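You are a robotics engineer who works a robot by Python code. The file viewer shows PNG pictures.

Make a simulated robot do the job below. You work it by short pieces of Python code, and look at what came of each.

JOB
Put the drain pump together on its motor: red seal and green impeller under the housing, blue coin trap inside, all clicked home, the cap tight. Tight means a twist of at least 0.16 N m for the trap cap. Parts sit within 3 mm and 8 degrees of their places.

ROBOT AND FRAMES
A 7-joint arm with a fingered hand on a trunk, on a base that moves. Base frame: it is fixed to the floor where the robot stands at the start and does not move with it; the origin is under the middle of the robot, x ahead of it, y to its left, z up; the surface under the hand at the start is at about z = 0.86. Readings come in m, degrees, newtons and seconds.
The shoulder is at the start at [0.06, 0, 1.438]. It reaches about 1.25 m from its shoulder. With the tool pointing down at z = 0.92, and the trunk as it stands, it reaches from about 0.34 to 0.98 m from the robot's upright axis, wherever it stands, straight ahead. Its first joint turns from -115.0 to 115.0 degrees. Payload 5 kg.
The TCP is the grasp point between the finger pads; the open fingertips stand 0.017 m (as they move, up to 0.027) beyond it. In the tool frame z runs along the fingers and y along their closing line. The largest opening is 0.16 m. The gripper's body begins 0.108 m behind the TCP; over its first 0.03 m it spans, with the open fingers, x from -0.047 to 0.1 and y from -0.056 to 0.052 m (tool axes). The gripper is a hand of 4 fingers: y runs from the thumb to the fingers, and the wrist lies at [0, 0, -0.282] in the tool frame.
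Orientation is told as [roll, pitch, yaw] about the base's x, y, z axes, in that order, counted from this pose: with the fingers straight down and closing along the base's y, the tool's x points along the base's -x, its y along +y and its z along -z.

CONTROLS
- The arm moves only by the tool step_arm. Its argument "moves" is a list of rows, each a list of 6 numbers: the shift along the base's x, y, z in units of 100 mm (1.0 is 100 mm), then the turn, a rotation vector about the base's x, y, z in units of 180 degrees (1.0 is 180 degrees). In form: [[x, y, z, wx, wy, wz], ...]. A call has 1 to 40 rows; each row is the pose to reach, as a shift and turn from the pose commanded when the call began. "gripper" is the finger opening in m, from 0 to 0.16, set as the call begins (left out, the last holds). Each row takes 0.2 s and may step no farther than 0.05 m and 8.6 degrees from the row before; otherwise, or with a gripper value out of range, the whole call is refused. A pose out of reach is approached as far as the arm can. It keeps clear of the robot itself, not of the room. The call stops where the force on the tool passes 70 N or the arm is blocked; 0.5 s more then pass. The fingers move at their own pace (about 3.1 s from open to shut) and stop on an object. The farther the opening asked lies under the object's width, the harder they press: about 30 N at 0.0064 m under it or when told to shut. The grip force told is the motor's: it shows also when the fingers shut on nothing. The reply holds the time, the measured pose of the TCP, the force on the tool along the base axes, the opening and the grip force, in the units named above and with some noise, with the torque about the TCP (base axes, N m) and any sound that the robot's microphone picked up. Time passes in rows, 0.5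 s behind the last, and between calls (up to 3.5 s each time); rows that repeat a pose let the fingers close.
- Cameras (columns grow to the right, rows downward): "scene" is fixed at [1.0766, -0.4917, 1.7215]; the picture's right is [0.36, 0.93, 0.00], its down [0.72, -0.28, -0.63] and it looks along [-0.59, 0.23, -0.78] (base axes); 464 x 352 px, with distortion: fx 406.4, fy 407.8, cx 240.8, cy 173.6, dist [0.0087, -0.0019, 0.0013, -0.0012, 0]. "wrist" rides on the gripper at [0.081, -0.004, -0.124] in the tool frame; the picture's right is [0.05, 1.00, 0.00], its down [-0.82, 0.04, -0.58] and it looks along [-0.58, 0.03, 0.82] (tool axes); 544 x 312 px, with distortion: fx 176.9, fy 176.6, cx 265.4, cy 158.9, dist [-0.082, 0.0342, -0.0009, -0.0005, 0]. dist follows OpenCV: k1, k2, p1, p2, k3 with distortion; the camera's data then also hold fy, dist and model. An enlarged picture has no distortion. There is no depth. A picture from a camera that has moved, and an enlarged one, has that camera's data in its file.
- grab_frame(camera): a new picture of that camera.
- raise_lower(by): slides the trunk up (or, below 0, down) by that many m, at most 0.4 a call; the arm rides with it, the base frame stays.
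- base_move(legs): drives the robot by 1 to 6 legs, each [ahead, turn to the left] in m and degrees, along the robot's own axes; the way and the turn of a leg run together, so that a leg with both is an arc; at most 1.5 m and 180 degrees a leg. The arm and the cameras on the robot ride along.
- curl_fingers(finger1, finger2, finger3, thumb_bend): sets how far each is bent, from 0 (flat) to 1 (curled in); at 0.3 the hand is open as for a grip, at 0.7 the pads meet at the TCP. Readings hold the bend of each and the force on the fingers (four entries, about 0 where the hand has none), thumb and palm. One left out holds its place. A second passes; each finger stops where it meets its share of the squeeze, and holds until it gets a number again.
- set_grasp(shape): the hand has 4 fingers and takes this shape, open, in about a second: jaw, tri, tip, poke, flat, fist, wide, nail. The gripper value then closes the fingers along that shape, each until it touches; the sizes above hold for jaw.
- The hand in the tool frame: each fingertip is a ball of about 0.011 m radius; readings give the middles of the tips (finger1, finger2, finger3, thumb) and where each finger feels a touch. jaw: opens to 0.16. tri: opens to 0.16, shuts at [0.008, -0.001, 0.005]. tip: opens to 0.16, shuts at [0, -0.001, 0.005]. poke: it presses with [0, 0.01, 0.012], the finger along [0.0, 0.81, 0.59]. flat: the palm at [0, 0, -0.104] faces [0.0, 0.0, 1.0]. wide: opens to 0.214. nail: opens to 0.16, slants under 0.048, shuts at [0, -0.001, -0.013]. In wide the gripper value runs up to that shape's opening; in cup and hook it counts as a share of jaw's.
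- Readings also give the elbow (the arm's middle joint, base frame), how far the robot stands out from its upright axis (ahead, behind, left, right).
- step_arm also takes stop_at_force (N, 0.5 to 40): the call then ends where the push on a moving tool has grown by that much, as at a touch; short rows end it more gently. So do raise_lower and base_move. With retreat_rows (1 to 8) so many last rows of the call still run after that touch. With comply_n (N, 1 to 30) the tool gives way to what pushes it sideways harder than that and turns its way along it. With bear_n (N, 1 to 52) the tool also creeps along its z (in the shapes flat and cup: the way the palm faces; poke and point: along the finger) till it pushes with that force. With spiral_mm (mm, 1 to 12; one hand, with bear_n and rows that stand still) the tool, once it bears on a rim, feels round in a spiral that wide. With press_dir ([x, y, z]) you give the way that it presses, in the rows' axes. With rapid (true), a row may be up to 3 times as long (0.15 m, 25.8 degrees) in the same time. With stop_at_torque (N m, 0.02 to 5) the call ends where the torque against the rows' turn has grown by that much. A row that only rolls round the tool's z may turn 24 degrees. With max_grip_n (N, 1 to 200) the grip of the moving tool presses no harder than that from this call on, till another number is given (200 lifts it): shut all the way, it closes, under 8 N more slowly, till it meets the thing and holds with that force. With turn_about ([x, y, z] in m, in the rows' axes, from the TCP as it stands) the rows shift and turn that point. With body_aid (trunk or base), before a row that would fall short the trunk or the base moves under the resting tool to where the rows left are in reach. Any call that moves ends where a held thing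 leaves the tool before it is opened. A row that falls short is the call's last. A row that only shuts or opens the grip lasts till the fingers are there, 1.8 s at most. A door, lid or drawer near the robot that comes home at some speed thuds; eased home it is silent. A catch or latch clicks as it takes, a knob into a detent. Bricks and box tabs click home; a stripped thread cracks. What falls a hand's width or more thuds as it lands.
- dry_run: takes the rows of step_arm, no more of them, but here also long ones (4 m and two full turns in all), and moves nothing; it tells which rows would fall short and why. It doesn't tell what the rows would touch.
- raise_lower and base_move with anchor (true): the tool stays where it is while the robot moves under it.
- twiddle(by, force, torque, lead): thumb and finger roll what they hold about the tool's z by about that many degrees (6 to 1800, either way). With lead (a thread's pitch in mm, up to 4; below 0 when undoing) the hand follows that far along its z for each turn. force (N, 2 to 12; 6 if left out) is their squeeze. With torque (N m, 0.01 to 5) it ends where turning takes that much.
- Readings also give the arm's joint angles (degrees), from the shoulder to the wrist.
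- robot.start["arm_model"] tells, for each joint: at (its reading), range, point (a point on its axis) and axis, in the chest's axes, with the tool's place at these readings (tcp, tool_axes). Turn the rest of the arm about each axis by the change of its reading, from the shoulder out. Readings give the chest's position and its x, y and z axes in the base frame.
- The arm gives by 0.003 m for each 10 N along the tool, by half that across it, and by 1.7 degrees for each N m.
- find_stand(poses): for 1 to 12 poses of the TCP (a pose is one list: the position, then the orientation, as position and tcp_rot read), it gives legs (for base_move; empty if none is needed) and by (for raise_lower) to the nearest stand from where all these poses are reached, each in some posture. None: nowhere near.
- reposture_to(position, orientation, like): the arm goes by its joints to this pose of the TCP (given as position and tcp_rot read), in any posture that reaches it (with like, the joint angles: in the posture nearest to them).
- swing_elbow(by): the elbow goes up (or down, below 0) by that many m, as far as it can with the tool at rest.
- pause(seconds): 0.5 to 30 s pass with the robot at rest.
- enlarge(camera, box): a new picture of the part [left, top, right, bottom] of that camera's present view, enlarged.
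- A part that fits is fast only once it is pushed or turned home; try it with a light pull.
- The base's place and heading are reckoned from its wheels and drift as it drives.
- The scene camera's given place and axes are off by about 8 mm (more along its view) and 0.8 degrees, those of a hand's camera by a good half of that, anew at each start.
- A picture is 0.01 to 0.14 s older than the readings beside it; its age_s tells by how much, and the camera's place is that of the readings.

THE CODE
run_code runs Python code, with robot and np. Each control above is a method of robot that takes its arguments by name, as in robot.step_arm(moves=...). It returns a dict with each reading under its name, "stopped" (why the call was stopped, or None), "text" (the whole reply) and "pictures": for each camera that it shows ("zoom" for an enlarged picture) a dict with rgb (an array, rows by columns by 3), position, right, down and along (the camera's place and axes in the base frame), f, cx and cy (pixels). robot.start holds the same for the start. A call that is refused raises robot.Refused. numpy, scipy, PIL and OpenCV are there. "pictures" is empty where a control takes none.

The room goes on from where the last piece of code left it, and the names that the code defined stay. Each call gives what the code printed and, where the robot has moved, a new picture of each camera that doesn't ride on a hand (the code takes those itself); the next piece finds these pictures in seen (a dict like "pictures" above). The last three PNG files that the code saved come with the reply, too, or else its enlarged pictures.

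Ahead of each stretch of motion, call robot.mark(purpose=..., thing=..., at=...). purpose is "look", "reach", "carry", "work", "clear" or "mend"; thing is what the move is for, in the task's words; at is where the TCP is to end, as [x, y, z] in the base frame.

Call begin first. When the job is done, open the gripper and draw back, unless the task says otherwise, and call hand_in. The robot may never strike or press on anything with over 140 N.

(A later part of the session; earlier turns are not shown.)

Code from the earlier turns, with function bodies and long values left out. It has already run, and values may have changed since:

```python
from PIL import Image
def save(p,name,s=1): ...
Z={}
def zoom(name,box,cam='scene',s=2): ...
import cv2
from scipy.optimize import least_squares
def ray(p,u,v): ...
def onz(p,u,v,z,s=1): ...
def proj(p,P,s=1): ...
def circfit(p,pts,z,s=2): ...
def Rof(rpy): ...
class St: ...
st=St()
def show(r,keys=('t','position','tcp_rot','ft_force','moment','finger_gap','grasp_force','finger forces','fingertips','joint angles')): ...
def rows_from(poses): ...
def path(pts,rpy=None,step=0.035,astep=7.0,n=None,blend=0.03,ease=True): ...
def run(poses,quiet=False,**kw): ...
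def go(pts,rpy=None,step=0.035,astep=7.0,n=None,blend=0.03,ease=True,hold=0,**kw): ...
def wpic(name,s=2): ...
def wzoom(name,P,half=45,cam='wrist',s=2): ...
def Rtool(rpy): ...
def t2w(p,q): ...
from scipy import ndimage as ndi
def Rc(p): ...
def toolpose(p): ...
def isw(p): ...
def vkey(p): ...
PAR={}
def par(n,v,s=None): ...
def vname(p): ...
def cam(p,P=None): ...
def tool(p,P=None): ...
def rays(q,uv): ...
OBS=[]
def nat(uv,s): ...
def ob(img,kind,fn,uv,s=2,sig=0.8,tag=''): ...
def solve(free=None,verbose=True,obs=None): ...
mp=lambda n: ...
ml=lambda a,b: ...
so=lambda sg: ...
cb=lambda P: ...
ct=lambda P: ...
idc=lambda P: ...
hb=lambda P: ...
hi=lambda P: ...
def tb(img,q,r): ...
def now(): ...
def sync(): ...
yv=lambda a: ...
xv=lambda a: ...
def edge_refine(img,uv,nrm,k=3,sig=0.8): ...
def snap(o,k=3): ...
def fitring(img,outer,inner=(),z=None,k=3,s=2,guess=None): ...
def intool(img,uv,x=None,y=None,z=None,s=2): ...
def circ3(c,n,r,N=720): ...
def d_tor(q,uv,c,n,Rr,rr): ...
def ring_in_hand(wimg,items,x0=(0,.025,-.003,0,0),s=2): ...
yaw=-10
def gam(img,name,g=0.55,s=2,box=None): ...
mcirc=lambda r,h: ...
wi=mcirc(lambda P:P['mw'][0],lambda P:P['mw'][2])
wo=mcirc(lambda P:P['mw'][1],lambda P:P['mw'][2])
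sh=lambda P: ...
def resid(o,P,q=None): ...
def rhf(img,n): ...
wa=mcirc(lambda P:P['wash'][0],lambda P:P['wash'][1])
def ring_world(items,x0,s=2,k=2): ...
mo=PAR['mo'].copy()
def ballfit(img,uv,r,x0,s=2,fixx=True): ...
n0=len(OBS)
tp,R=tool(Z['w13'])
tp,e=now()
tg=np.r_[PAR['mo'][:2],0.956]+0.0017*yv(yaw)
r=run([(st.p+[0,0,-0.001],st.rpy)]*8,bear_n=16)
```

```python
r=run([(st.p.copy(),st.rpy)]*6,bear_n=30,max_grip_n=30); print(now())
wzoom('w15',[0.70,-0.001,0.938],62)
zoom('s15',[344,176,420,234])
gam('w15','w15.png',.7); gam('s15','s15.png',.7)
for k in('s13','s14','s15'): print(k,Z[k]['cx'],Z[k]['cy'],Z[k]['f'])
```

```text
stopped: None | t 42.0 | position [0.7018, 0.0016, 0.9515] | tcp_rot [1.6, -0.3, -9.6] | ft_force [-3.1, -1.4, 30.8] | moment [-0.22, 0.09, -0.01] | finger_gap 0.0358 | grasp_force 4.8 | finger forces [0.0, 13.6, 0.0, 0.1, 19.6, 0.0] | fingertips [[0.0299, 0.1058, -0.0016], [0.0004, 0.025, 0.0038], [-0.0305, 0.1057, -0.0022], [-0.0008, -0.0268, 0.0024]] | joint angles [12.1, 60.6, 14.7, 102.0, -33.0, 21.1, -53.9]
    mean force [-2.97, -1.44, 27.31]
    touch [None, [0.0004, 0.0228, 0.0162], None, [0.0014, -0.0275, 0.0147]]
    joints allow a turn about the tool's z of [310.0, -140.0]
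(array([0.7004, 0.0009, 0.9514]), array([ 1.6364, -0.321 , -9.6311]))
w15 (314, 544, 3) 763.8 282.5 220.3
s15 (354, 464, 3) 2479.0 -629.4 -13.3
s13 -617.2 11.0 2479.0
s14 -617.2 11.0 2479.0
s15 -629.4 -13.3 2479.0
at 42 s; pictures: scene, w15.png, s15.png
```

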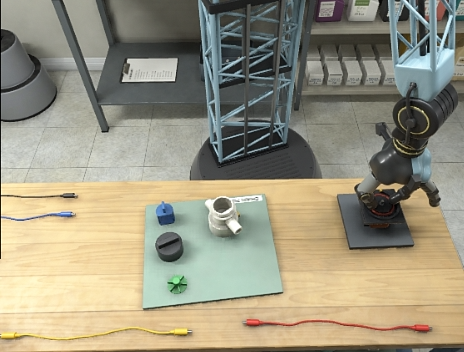

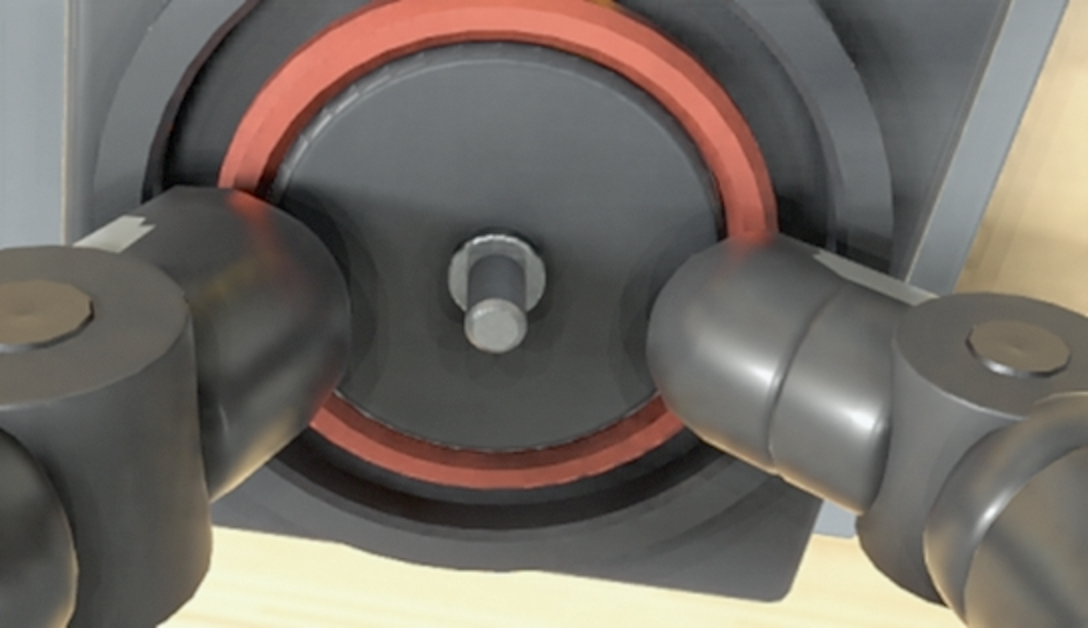

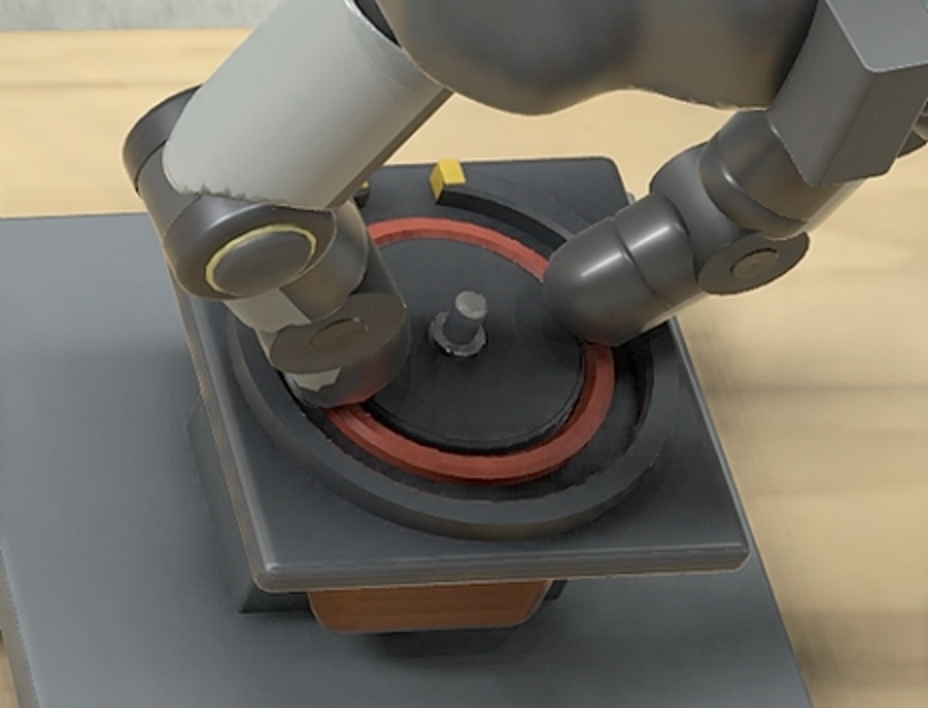

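```python
def redpts(img,thr=0.5,n=60):
    I=Z[img]['rgb'].astype(float); m=(I[...,0]-I[...,1])/(I.sum(2)/3+8)
    M=(ndi.gaussian_filter(m,0.6)>thr).astype(np.uint8); cs,_=cv2.findContours(M,cv2.RETR_LIST,cv2.CHAIN_APPROX_NONE)
    P=np.vstack([c[:,0] for c in cs if len(c)>60]).astype(float); return P[::max(1,len(P)//n)]
def autoring(imgs,x0):
    pts={i:redpts(i,0.35,120) for i in imgs}; Q={i:cam(Z[i]) for i in imgs}; x=np.array(x0,float)
    for it in range(2):
        f=lambda x:np.concatenate([d_tor(Q[i],pts[i],x[:3],[x[3],x[4],1],x[5],x[6]) for i in imgs])
        s_=least_squares(f,x,x_scale=[1e-3]*3+[.03]*2+[1e-3]*2,loss='cauchy',f_scale=1.0); x=s_.x
    print(imgs,x,np.median(np.abs(s_.fun))); return x
autoring(['w13','s13'],[.6996,-.001,.9327,0,0,.027,.0026])
autoring(['w15','s15'],[.6996,-.001,.9327,0,0,.027,.0026])
autoring(['w3','s3','w2s'],[.7047,-.4,.8727,0,0,.027,.0026]); print(PAR['zm'],PAR['mo'])
def overlay(img,curves,name,g=.7,s=2,pts=()):
    I=(255*(Z[img]['rgb']/255.)**g).astype(np.uint8); I=cv2.resize(I,None,fx=s,fy=s,interpolation=cv2.INTER_CUBIC); q=cam(Z[img])
    for C in curves:
        for u,v in proj(q,C,s): 
            if 0<=u<I.shape[1] and 0<=v<I.shape[0]: cv2.circle(I,(int(round(u)),int(round(v))),1,(0,255,255),-1)
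    for u,v in (proj(q,np.array(pts),s) if len(pts) else []): cv2.drawMarker(I,(int(round(u)),int(round(v))),(255,0,255),cv2.MARKER_CROSS,12,1)
    Image.fromarray(I).save(name)
hc=lambda c,z,r,N=90:circ3([c[0],c[1],z],[0,0,1],r,N)
mo=PAR['mo']
overlay('motor',[hc(mo,mo[2],PAR['mb'][0]),hc(mo,mo[2],PAR['mw'][0]),hc(mo,mo[2]+PAR['mw'][2],PAR['mw'][1]),hc(mo,mo[2]+.006,.0227)],'a.png',s=3)
```

```text
['w13', 's13'] [ 0.7001 -0.0017  0.9333 -0.0025 -0.0083  0.0269  0.0027] 0.9879205366929192
['w15', 's15'] [ 0.7006 -0.0001  0.9331  0.0001 -0.0173  0.027   0.0028] 2.0295961977923778
['w3', 's3', 'w2s'] [ 0.7049 -0.4001  0.8726 -0.0004 -0.0005  0.0268  0.0026] 0.33501602727132274
[0.8702] [ 0.6995 -0.0012  0.9299]
at 42 s; pictures: a.png
```

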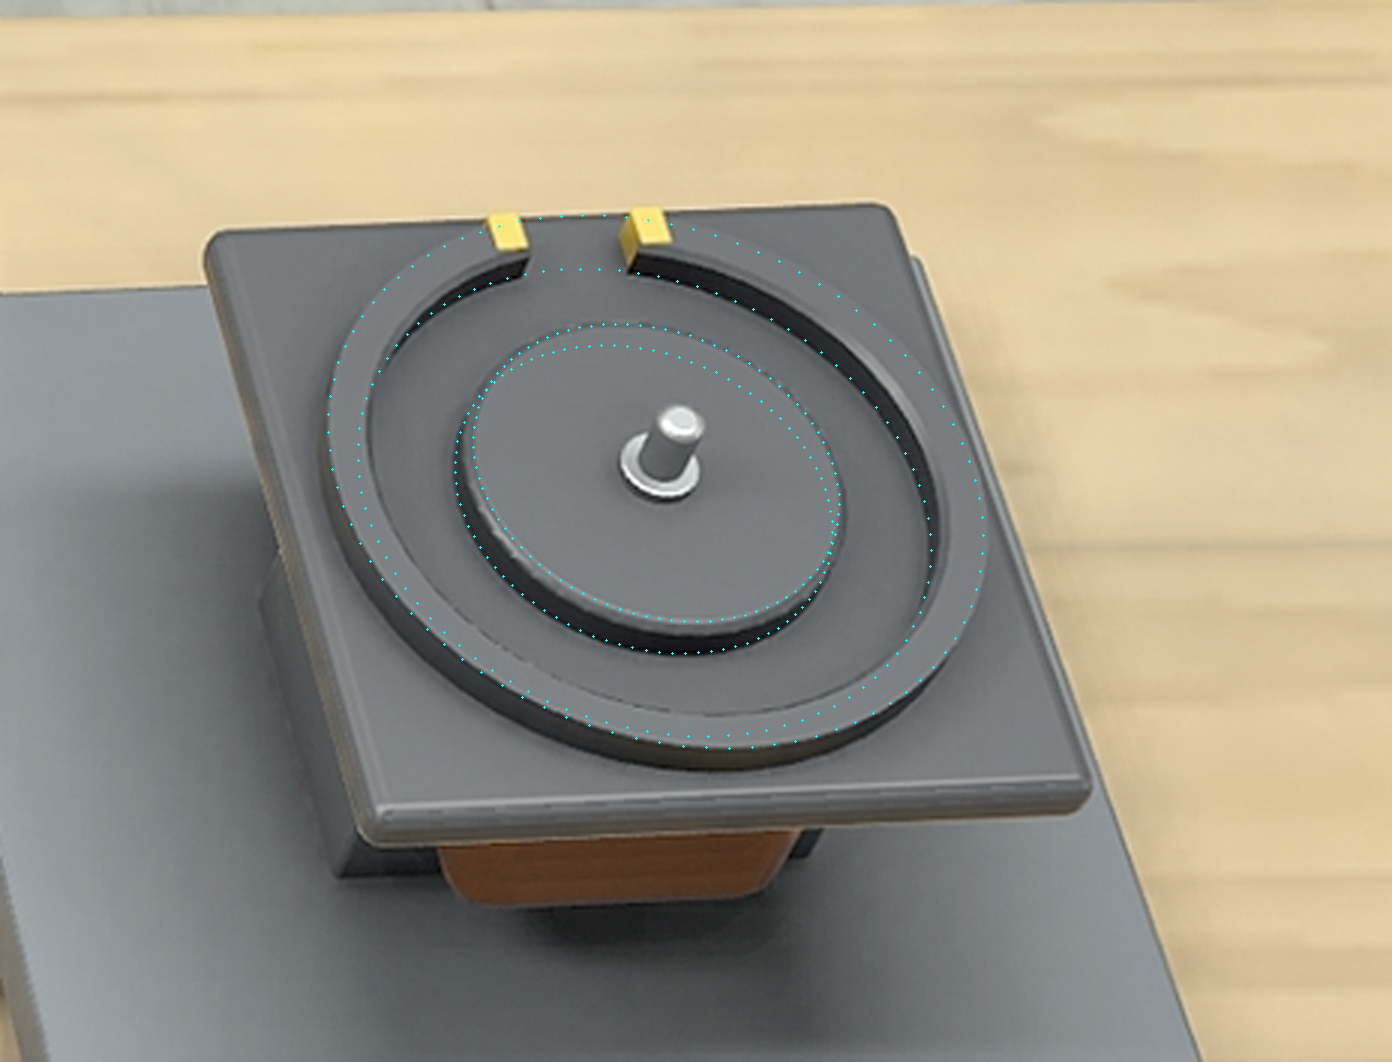

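```python
q=cam(Z['s9']); zm=PAR['zm'][0]; ic=PAR['imp'][:2]
gam('s9','a.png',.8,5,(0,1050,800,1770))
for h in(.018,.02,.022,.024,.026): print(h,circfit(q,[(104,518),(146,483),(184,520),(143,557)],zm+h))
print('disc',circfit(q,[(43,580),(80,655),(160,675),(240,638),(267,560)],zm),ic)
for h in (.008,.01,.012):
    V=np.array([onz(q,u,v,zm+h,2)[:2]-ic for u,v in [(118,447),(224,459),(260,555),(186,647),(75,633),(39,533)]])
    print(h,np.linalg.norm(V,axis=1),np.degrees(np.arctan2(V[:,1],V[:,0])),V.mean(0))
```

```text
0.018 (array([ 0.6894, -0.4885]), np.float64(0.007277905215802754), np.float64(9.448638614802194e-05))
0.02 (array([ 0.6903, -0.4885]), np.float64(0.00726018822617131), np.float64(9.425637295657104e-05))
0.022 (array([ 0.6913, -0.4885]), np.float64(0.0072424712365374766), np.float64(9.402635977590144e-05))
0.024 (array([ 0.6922, -0.4885]), np.float64(0.007224754246847452), np.float64(9.379634653097334e-05))
0.026 (array([ 0.6931, -0.4885]), np.float64(0.007207037257227911), np.float64(9.356633335916471e-05))
disc (array([ 0.6913, -0.4889]), np.float64(0.020839659857433388), np.float64(0.0005232255425943119)) [ 0.6908 -0.4889]
0.008 [0.0218 0.0215 0.0204 0.0205 0.0202 0.0212] [-179.1533  125.0719   66.1246    3.0317  -58.2091 -119.565 ] [-0.0009  0.0002]
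0.01 [0.0208 0.021  0.0207 0.0213 0.0207 0.0207] [-179.1173  123.0163   63.8036    2.9027  -56.0436 -117.3597] [0.     0.0002]
0.012 [0.0198 0.0204 0.0211 0.0222 0.0211 0.0203] [-179.0778  120.8498   61.5611    2.7838  -53.9731 -115.0515] [0.001  0.0002]
at 42 s; pictures: a.png
```

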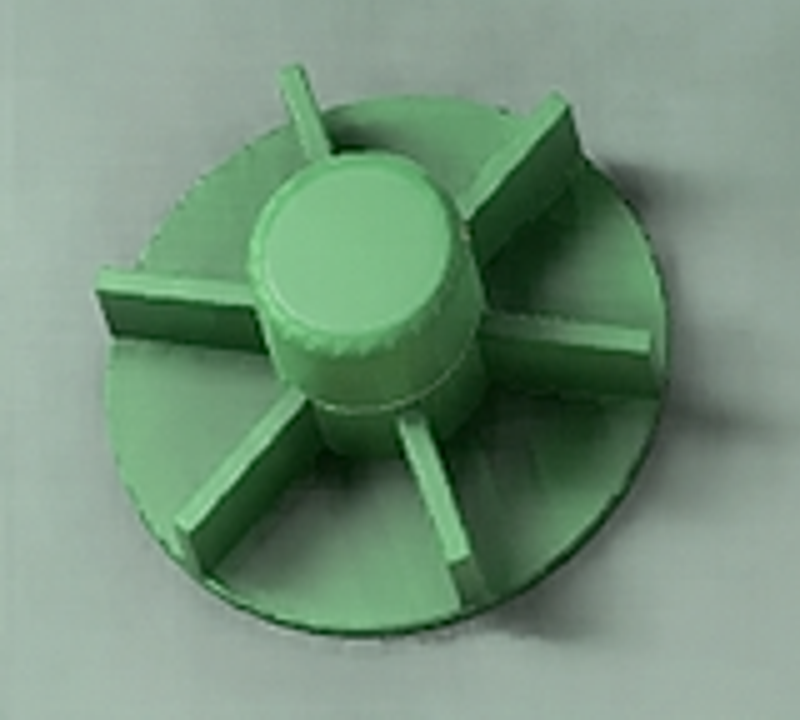

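```python
robot.mark(purpose='reach',thing='green impeller',at=[0.691,-0.489,0.893])
tp,e=now(); st.p=tp.copy(); st.p[2]-=0.007   # the arm is still sprung by the press
st.rpy=np.array([2,0,-10.])
yaw=3
tg=np.array([0.6911,-0.4888,0.925])+0.0005*yv(yaw)
r=go([[0.701,0.0,0.995],[0.70,-0.40,0.995],[0.692,-0.488,0.97],tg],[2.5,0,yaw],step=0.042,blend=0.04,hold=1); print(now(),tg)
wzoom('w16',[0.691,-0.489,0.885],55)
wzoom('s16',[0.675,-0.485,0.89],38,'scene')
wpic('w16f')
```

```text
stopped: stopped in row 4: the held thing left the tool; the commanded pose is now the measured one | t 43.2 | position [0.7007, 0.0013, 0.9623] | tcp_rot [1.9, -0.1, -9.2] | ft_force [-0.4, 0.4, 0.0] | moment [-0.05, 0.0, -0.01] | finger_gap 0.0322 | grasp_force 0.1 | finger forces [0.0, 0.0, 0.0, 0.0, 0.0, 0.1] | fingertips [[0.0295, 0.1236, -0.0127], [-0.0005, 0.0274, 0.0054], [-0.0297, 0.1243, -0.0142], [0.0003, -0.0292, 0.0038]] | joint angles [13.1, 59.3, 15.7, 102.9, -32.8, 21.7, -54.8]
    joints allow a turn about the tool's z of [310.0, -140.0]
    stopped in row 4 the held thing left the tool; the commanded pose is now the measured one
(array([ 0.7011, -0.0002,  0.9618]), array([ 1.9139, -0.0979, -9.3282])) [ 0.6911 -0.4883  0.925 ]
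w16 (314, 544, 3) 825.3 1274.4 184.9
s16 (354, 464, 3) 2484.4 620.9 -469.6
at 43 s; pictures: scene, w16.png, s16.png, w16f.png
```

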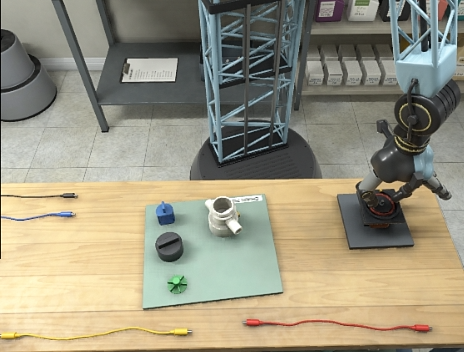

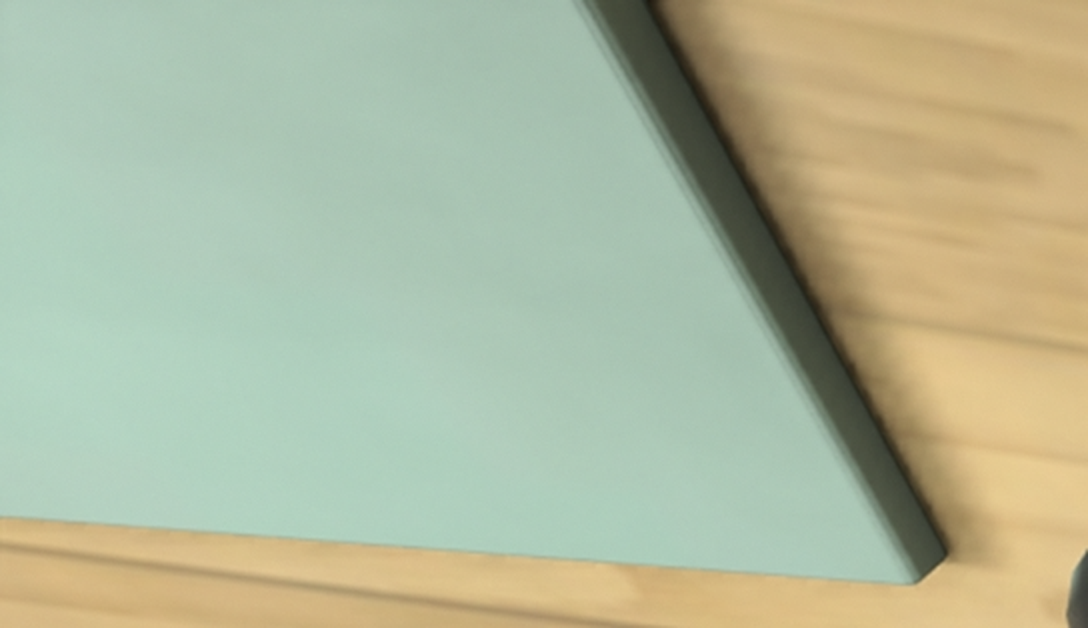

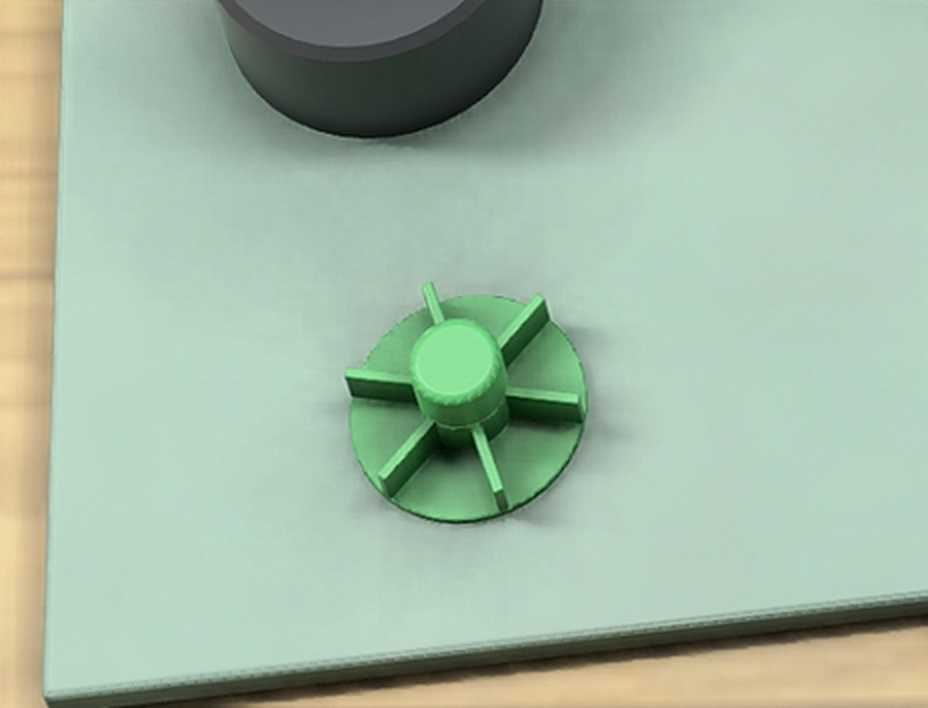

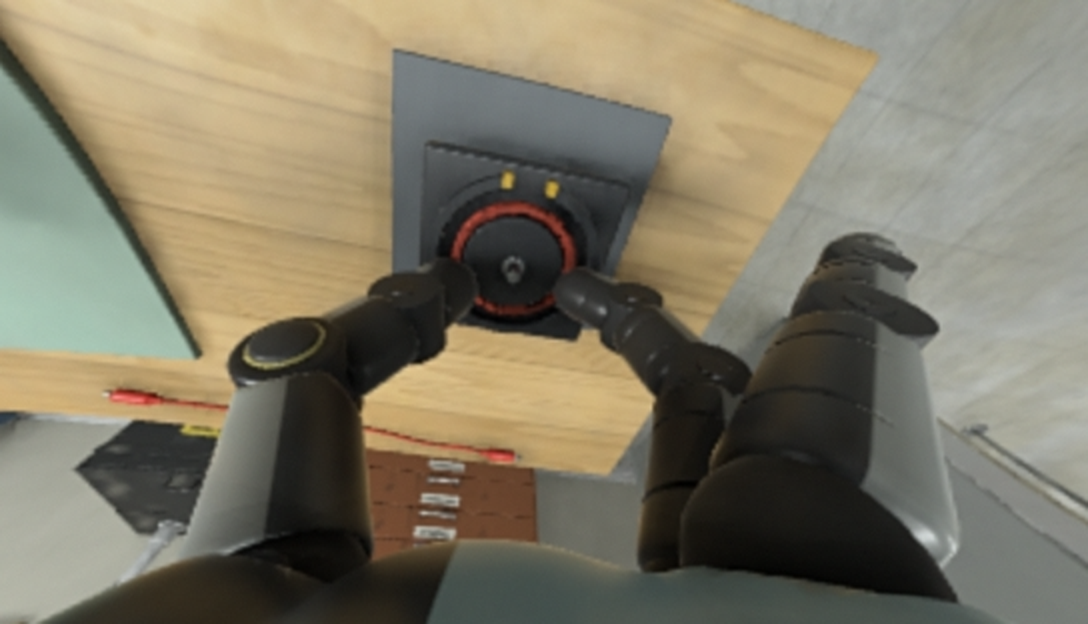

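```python
wzoom('w16m',[0.70,-0.001,0.935],62); zoom('s16m',[344,176,420,234])
autoring(['w16m','s16m'],[.6996,-.001,.9327,0,0,.027,.0026])
tp,e=now(); st.p=tp.copy(); st.rpy=np.array([1.9,0,-9.3])
r=go([[0.701,-0.005,0.995],[0.70,-0.40,0.995],[0.692,-0.488,0.97],tg],[2.5,0,yaw],step=0.042,blend=0.04,hold=1,gripper=0.036); print(now(),tg)
wzoom('w16',[0.691,-0.489,0.885],55)
wzoom('s16b',[0.675,-0.485,0.89],38,'scene')
wpic('w16f')
```

```text
w16m (314, 544, 3) 762.8 278.1 255.3
s16m (354, 464, 3) 2479.0 -629.4 -13.3
['w16m', 's16m'] [ 0.7    -0.0008  0.9334 -0.0014 -0.0181  0.0269  0.0028] 0.8469604922679481
stopped: None | t 47.4 | position [0.6898, -0.4875, 0.9269] | tcp_rot [2.3, -0.1, 2.9] | ft_force [-0.3, -0.4, 0.3] | moment [0.01, 0.03, -0.04] | finger_gap 0.0358 | grasp_force 0.0 | finger forces [0.0, 0.0, 0.1, 0.0, 0.1, 0.0] | fingertips [[0.0291, 0.1253, -0.0159], [0.0003, 0.0295, 0.0066], [-0.0297, 0.1243, -0.0142], [-0.0003, -0.0302, 0.004]] | joint angles [53.3, 75.8, 26.5, 70.1, -36.1, 43.6, -110.7]
    joints allow a turn about the tool's z of [340.0, -70.0]
(array([ 0.6899, -0.4882,  0.9248]), array([ 2.4061, -0.2871,  2.9689])) [ 0.6911 -0.4883  0.925 ]
w16 (314, 544, 3) 853.6 283.4 288.9
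s16b (354, 464, 3) 2484.4 620.9 -469.6
at 47 s; pictures: scene, w16.png, s16b.png, w16f.png
```

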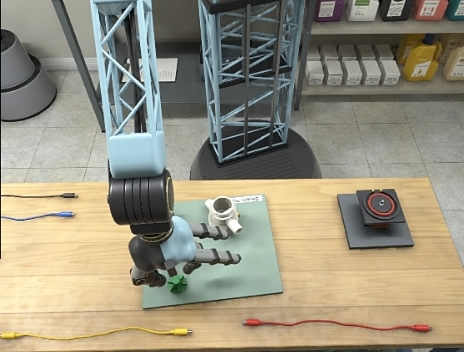

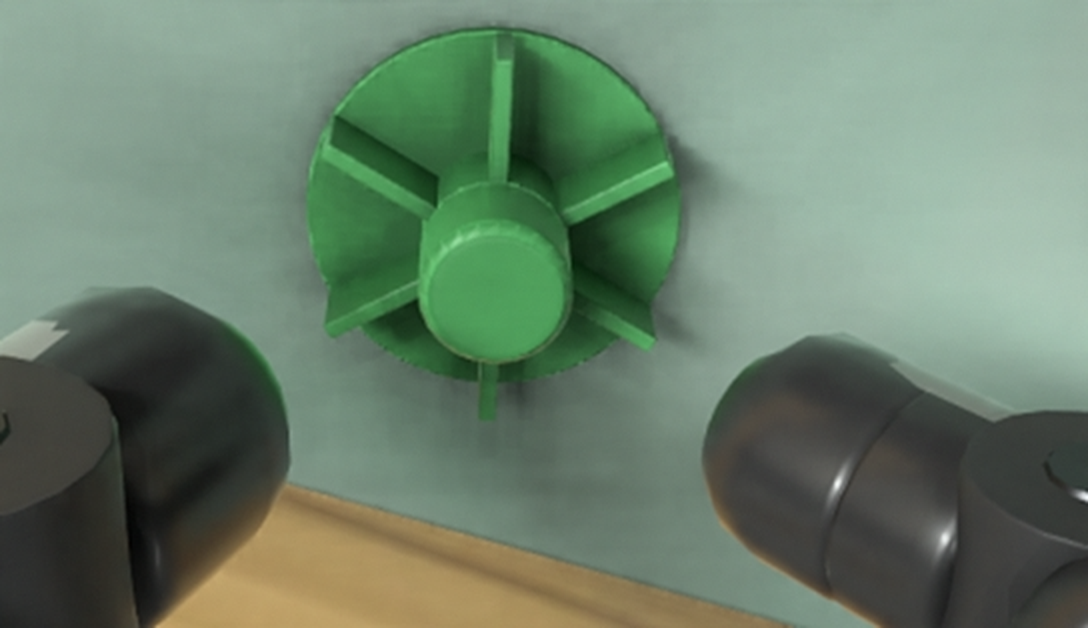

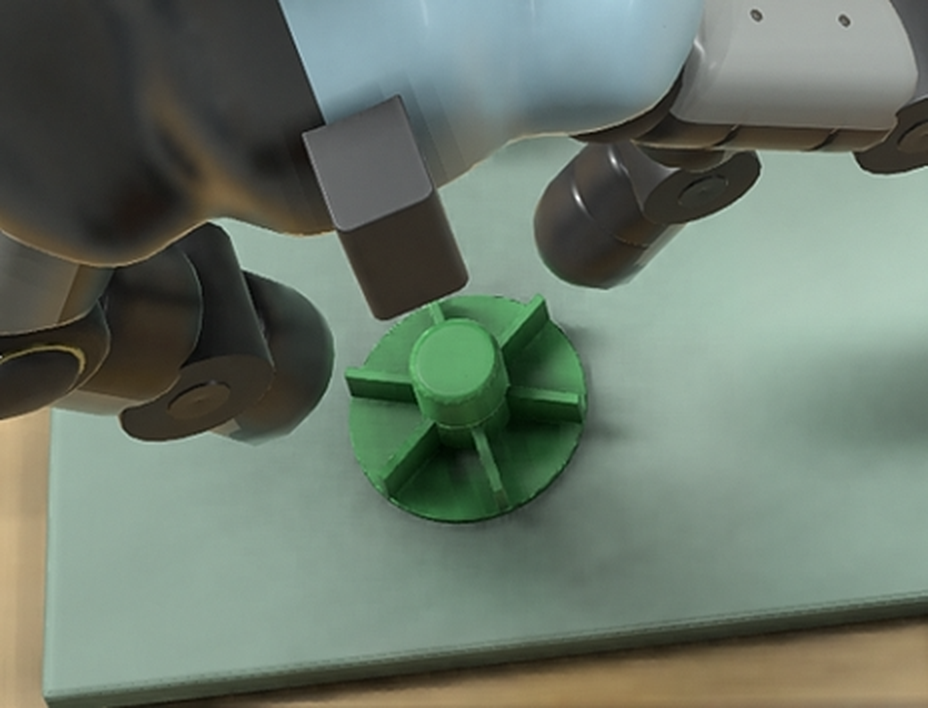

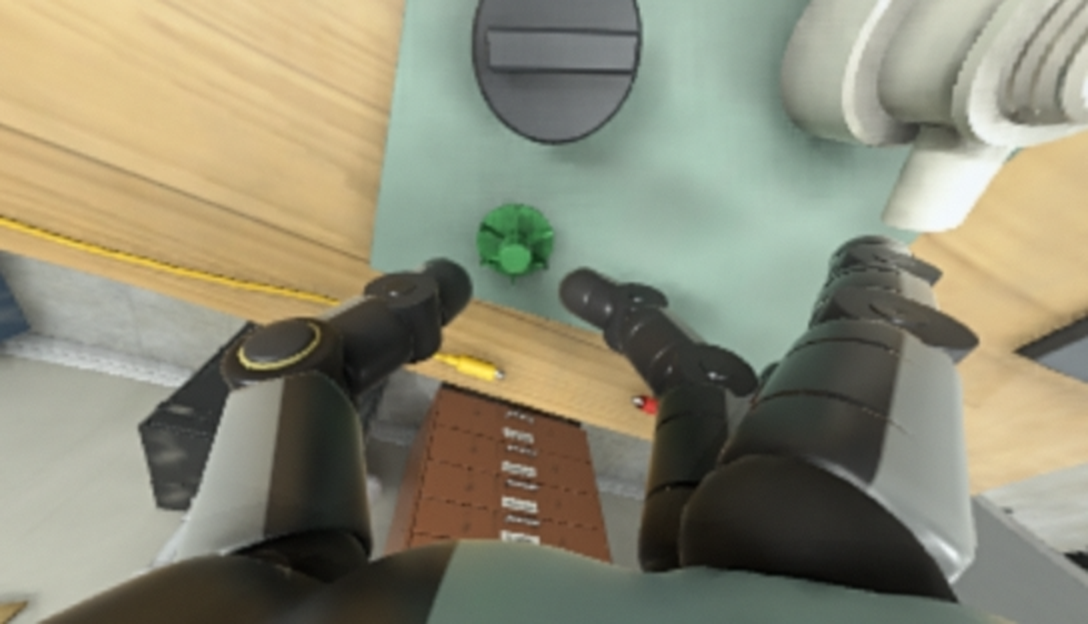

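```python
zoom('w16h',[380,0,544,125],'wrist'); zoom('w16c',[215,0,345,80],'wrist'); zoom('s16s',[345,178,422,236])
n0=len(OBS)
par('im2',[.010,.022,.0208,3.0,.0072],[.003,.003,.002,5,.002])
def vt(k): return lambda P:np.r_[P['imp'][:2]+P['im2'][2]*xv(P['im2'][3]+60*k)[:2],P['zm'][0]+P['im2'][0]]
for k,uv in zip((3,2,1,0,5,4),[(504,60),(669,170),(652,344),(487,419),(328,331),(327,150)]): ob('w16','pt',vt(k),uv,sig=1.2,tag='vane')
for k,uv in zip((3,2,1,0,5,4),[(428,284),(541,298),(580,399),(498,490),(382,474),(347,375)]): ob('s16','pt',vt(k),uv,sig=1,tag='vane')
ht=lambda P:(P['imp'][0],P['imp'][1],P['zm'][0]+P['im2'][1],P['im2'][4])
ob('w16','circ',ht,[(427,295),(496,235),(564,295),(495,358)],sig=1.5,tag='hub'); ob('s16','circ',ht,[(415,358),(455,321),(495,358),(454,393)],sig=1,tag='hub')
ob('w16','circ',idc,[(307,205),(680,205),(500,28),(380,67),(620,70)],sig=1.5,tag='disc')
solve(free=['imp','im2',vname(Z['w16'])])
tp,R=tool(Z['w16']); print(tp,R.T@(np.r_[PAR['imp'][:2],.889]-tp))
print(ballfit('w16',[(702,455),(715,410),(750,372),(718,505),(750,545)],.011,[.029,.005]),ballfit('w16',[(290,450),(275,385),(235,332),(280,500),(255,535)],.013,[-.03,.004]))
```

```text
w16h (314, 544, 3) 415.1 -192.3 391.6
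w16c (314, 544, 3) 639.0 215.8 603.5
s16s (354, 464, 3) 2447.0 -627.3 -22.6
imp [ 0.6906 -0.4887  0.0211] +- [0.1 0.1 0.1]
im2 [0.0095 0.0211 0.0206 2.2778 0.0069] +- [  0.3   0.5   0.1 249.4   0.1]
v13 [ 0.0007 -0.0005  0.0003 -0.0002 -0.0002 -0.    ] +- [0.2 0.1 0.4 1.  1.  1. ]
  big f3 pt A [0.4 4.9]
  big s2hand pt C [ 0.1 -1.9]
  big motor circ wi [ 0.8 -0.8  0.3 -1.   0.7  2.1 -1.4 -0.3]
  big motor circ wo [ 0.1 -0.2  0.8 -1.6  1.5]
  big motor circ wob [ 1.  -1.2 -3.5 -0.6]
  big motor circ wib [-1.  -1.  -2.4]
  big motor circ bb [ 1.1 -0.9 -1.6 -3. ]
  big w10n circ wi [ 0.2  0.5  3.5  2.8 -3.8 -2.  -3.4 -2.3]
  big s10 pt E [1.6 1. ]
  big w10n tor3 rh [ 2.1  3.3 -3.   0.7 -0.6  1.2  0.9  1.1 -0.5  0.8  1.   1.3]
  big w11 circ wi [2.8 1.4 1.1 2.9 1.5 1.3]
[ 0.6907 -0.4887  0.9251] [ 0.0003 -0.0015  0.0361]
(array([0.0294, 0.0062]), array([ 2.8,  1.2, -3.1, -0.5, -1.9])) (array([-0.0314,  0.0029]), array([ 0.1,  0.4, -0.8,  1.1, -1.3]))
at 47 s; pictures: w16h.png, w16c.png, s16s.png
```

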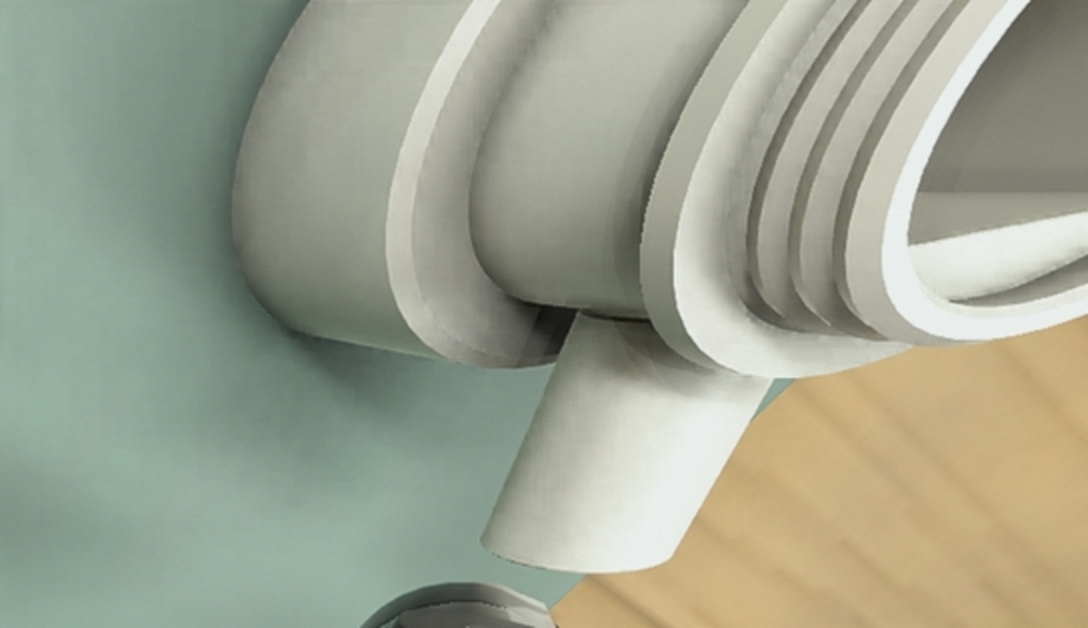

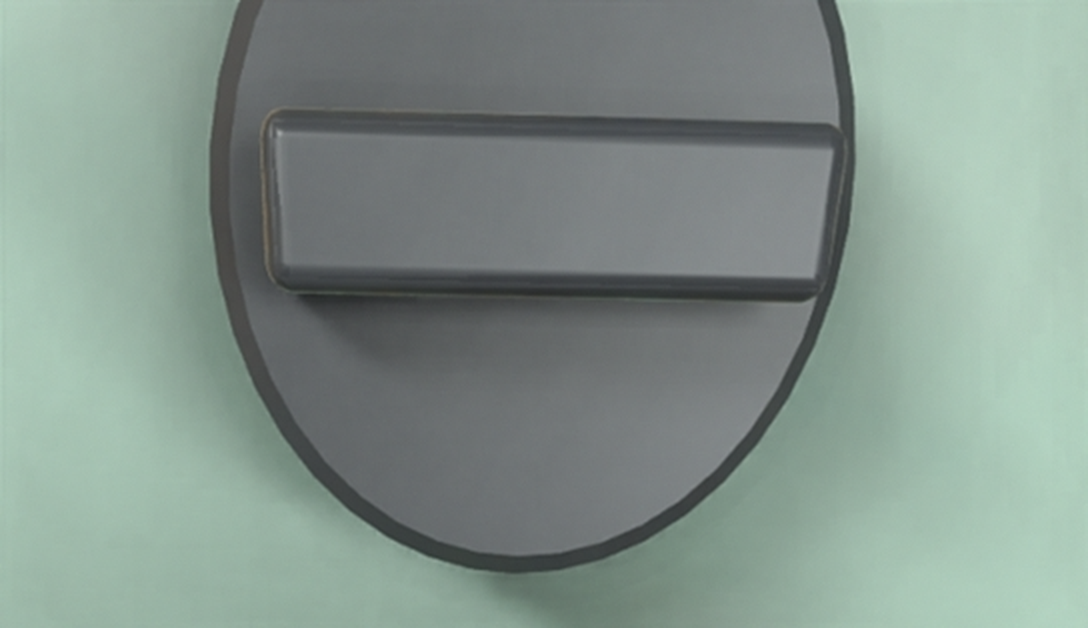

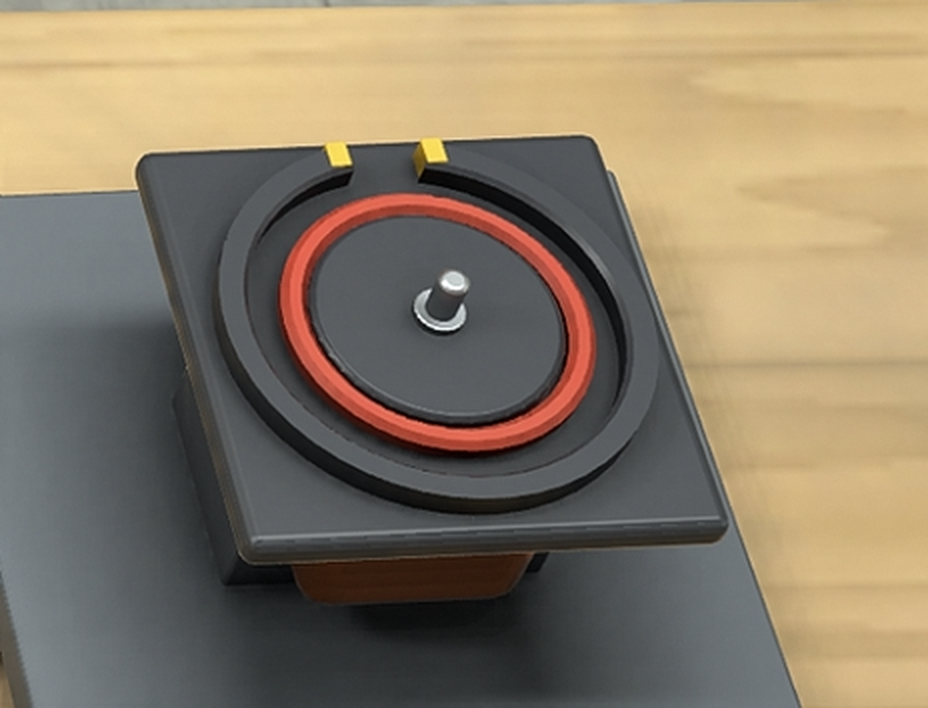

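```python
tp,e=now(); st.p=tp.copy()
tg=np.r_[tp[:2]+[0.0003,-0.0001],0.8928]
r=go([tg],step=0.012,hold=0,gripper=0.030); print(now(),tg)
r=run([(st.p.copy(),st.rpy)]*2,gripper=0.0,max_grip_n=12); print(now())
wzoom('w17',[0.691,-0.489,0.885],55)
wzoom('s17',[0.675,-0.485,0.89],38,'scene')
```

```text
stopped: None | t 48.7 | position [0.69, -0.4885, 0.894] | tcp_rot [2.3, -0.1, 2.9] | ft_force [-1.1, -1.0, 0.7] | moment [-0.02, 0.0, 0.02] | finger_gap 0.0283 | grasp_force 0.1 | finger forces [0.0, 0.0, 0.0, 0.1, 0.0, 0.0] | fingertips [[0.0291, 0.1253, -0.0159], [0.0, 0.026, 0.0067], [-0.0296, 0.1246, -0.0155], [0.0001, -0.0266, 0.004]] | joint angles [53.1, 79.0, 26.8, 67.7, -37.7, 43.0, -110.4]
    joints allow a turn about the tool's z of [340.0, -70.0]
(array([ 0.6901, -0.4887,  0.8925]), array([ 2.4314, -0.4082,  2.9253])) [ 0.6902 -0.4883  0.8928]
stopped: None | t 50.6 | position [0.69, -0.4886, 0.8941] | tcp_rot [2.3, -0.1, 2.9] | ft_force [-0.2, 0.3, 0.2] | moment [-0.01, -0.01, 0.01] | finger_gap 0.0104 | grasp_force 11.9 | finger forces [0.0, 11.4, 0.0, 0.0, 11.4, 0.0] | fingertips [[0.0293, 0.1062, -0.0008], [0.0004, 0.0162, 0.0066], [-0.0303, 0.1063, -0.0007], [0.0004, -0.0178, 0.0036]] | joint angles [53.1, 79.0, 26.8, 67.7, -37.7, 43.0, -110.3]
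    mean force [0.08, -0.05, 0.28]
    touch [None, [-0.0002, 0.0091, 0.0072], None, [0.0003, -0.0084, 0.0055]]
    joints allow a turn about the tool's z of [340.0, -70.0]
(array([ 0.6901, -0.4889,  0.8926]), array([ 2.4064, -0.4165,  2.9135]))
w17 (314, 544, 3) 864.3 273.8 208.5
s17 (354, 464, 3) 2484.4 620.9 -469.6
at 51 s; pictures: scene, w17.png, s17.png
```

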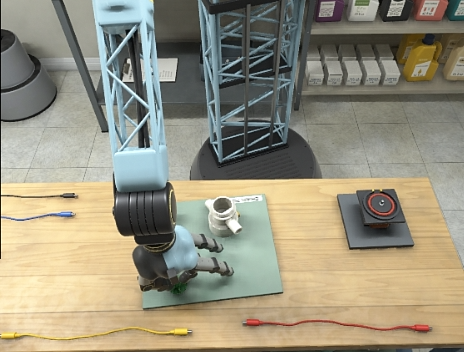

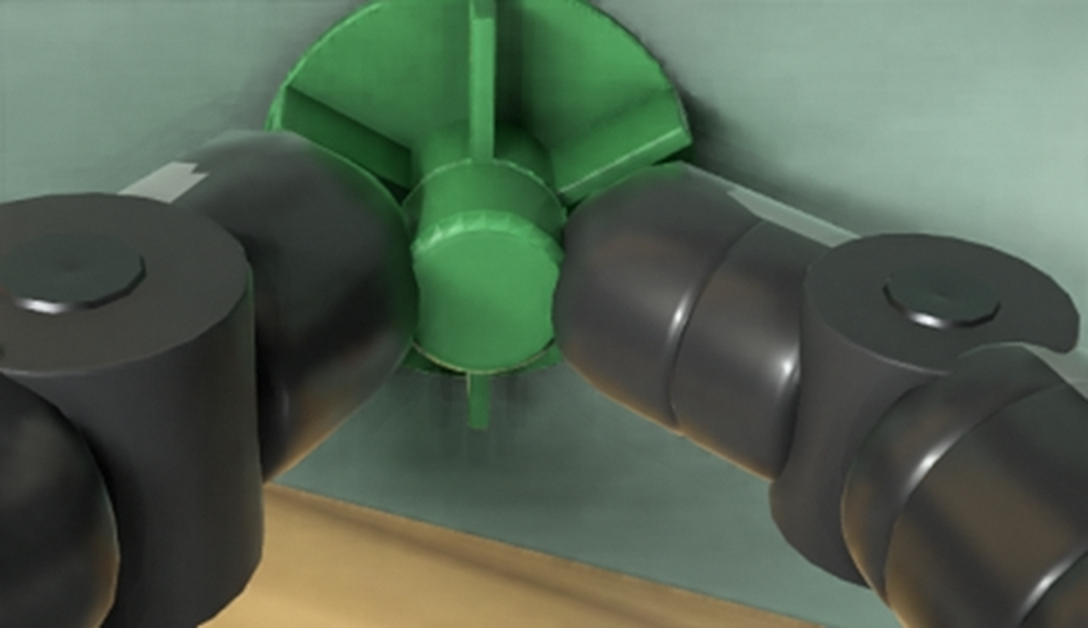

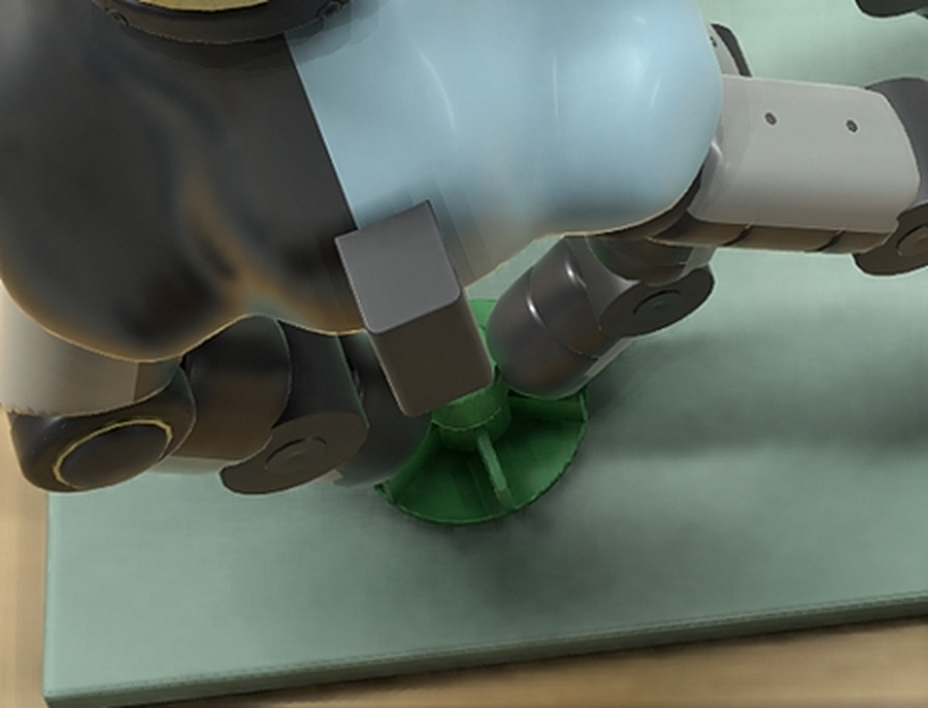

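```python
mo=PAR['mo'].copy()
robot.mark(purpose='carry',thing='green impeller',at=[float(mo[0]),float(mo[1]),0.961])
wzoom('w17b',[0.686,-0.489,0.878],55)
tp,e=now(); st.p=tp.copy()
tg=np.r_[mo[:2],0.985]-0.001*yv(yaw)
r=go([[0.692,-0.488,0.98],[0.70,-0.40,1.01],[0.70,-0.05,1.015],tg],step=0.04,blend=0.04,hold=1); print(now(),tg)
wzoom('w18',[0.695,-0.001,0.957],62)
wzoom('s18',[0.684,0.008,0.955],38,'scene')
gam('w18','w18.png',.7); gam('s18','s18.png',.7)
```

```text
w17b (314, 544, 3) 863.0 273.4 252.7
stopped: None | t 55.0 | position [0.7008, -0.0019, 0.9839] | tcp_rot [2.7, -0.1, 2.9] | ft_force [0.1, 0.6, -0.6] | moment [0.0, -0.03, 0.0] | finger_gap 0.011 | grasp_force 11.6 | finger forces [0.0, 11.6, 0.0, 0.0, 11.5, 0.0] | fingertips [[0.0293, 0.095, 0.0037], [0.0004, 0.0162, 0.0066], [-0.03, 0.0949, 0.0056], [0.0004, -0.0178, 0.0036]] | joint angles [17.1, 57.9, 20.4, 103.5, -36.2, 25.0, -65.2]
    touch [None, [-0.0004, 0.008, 0.0058], None, [0.0002, -0.0079, 0.0051]]
    joints allow a turn about the tool's z of [320.0, -130.0]
(array([ 0.7017, -0.0025,  0.9855]), array([ 2.7546, -0.1894,  2.8448])) [ 0.6996 -0.0022  0.985 ]
w18 (314, 544, 3) 760.9 269.2 281.7
s18 (354, 464, 3) 2479.0 -623.4 26.2
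at 55 s; pictures: scene, w17b.png, w18.png, s18.png
```

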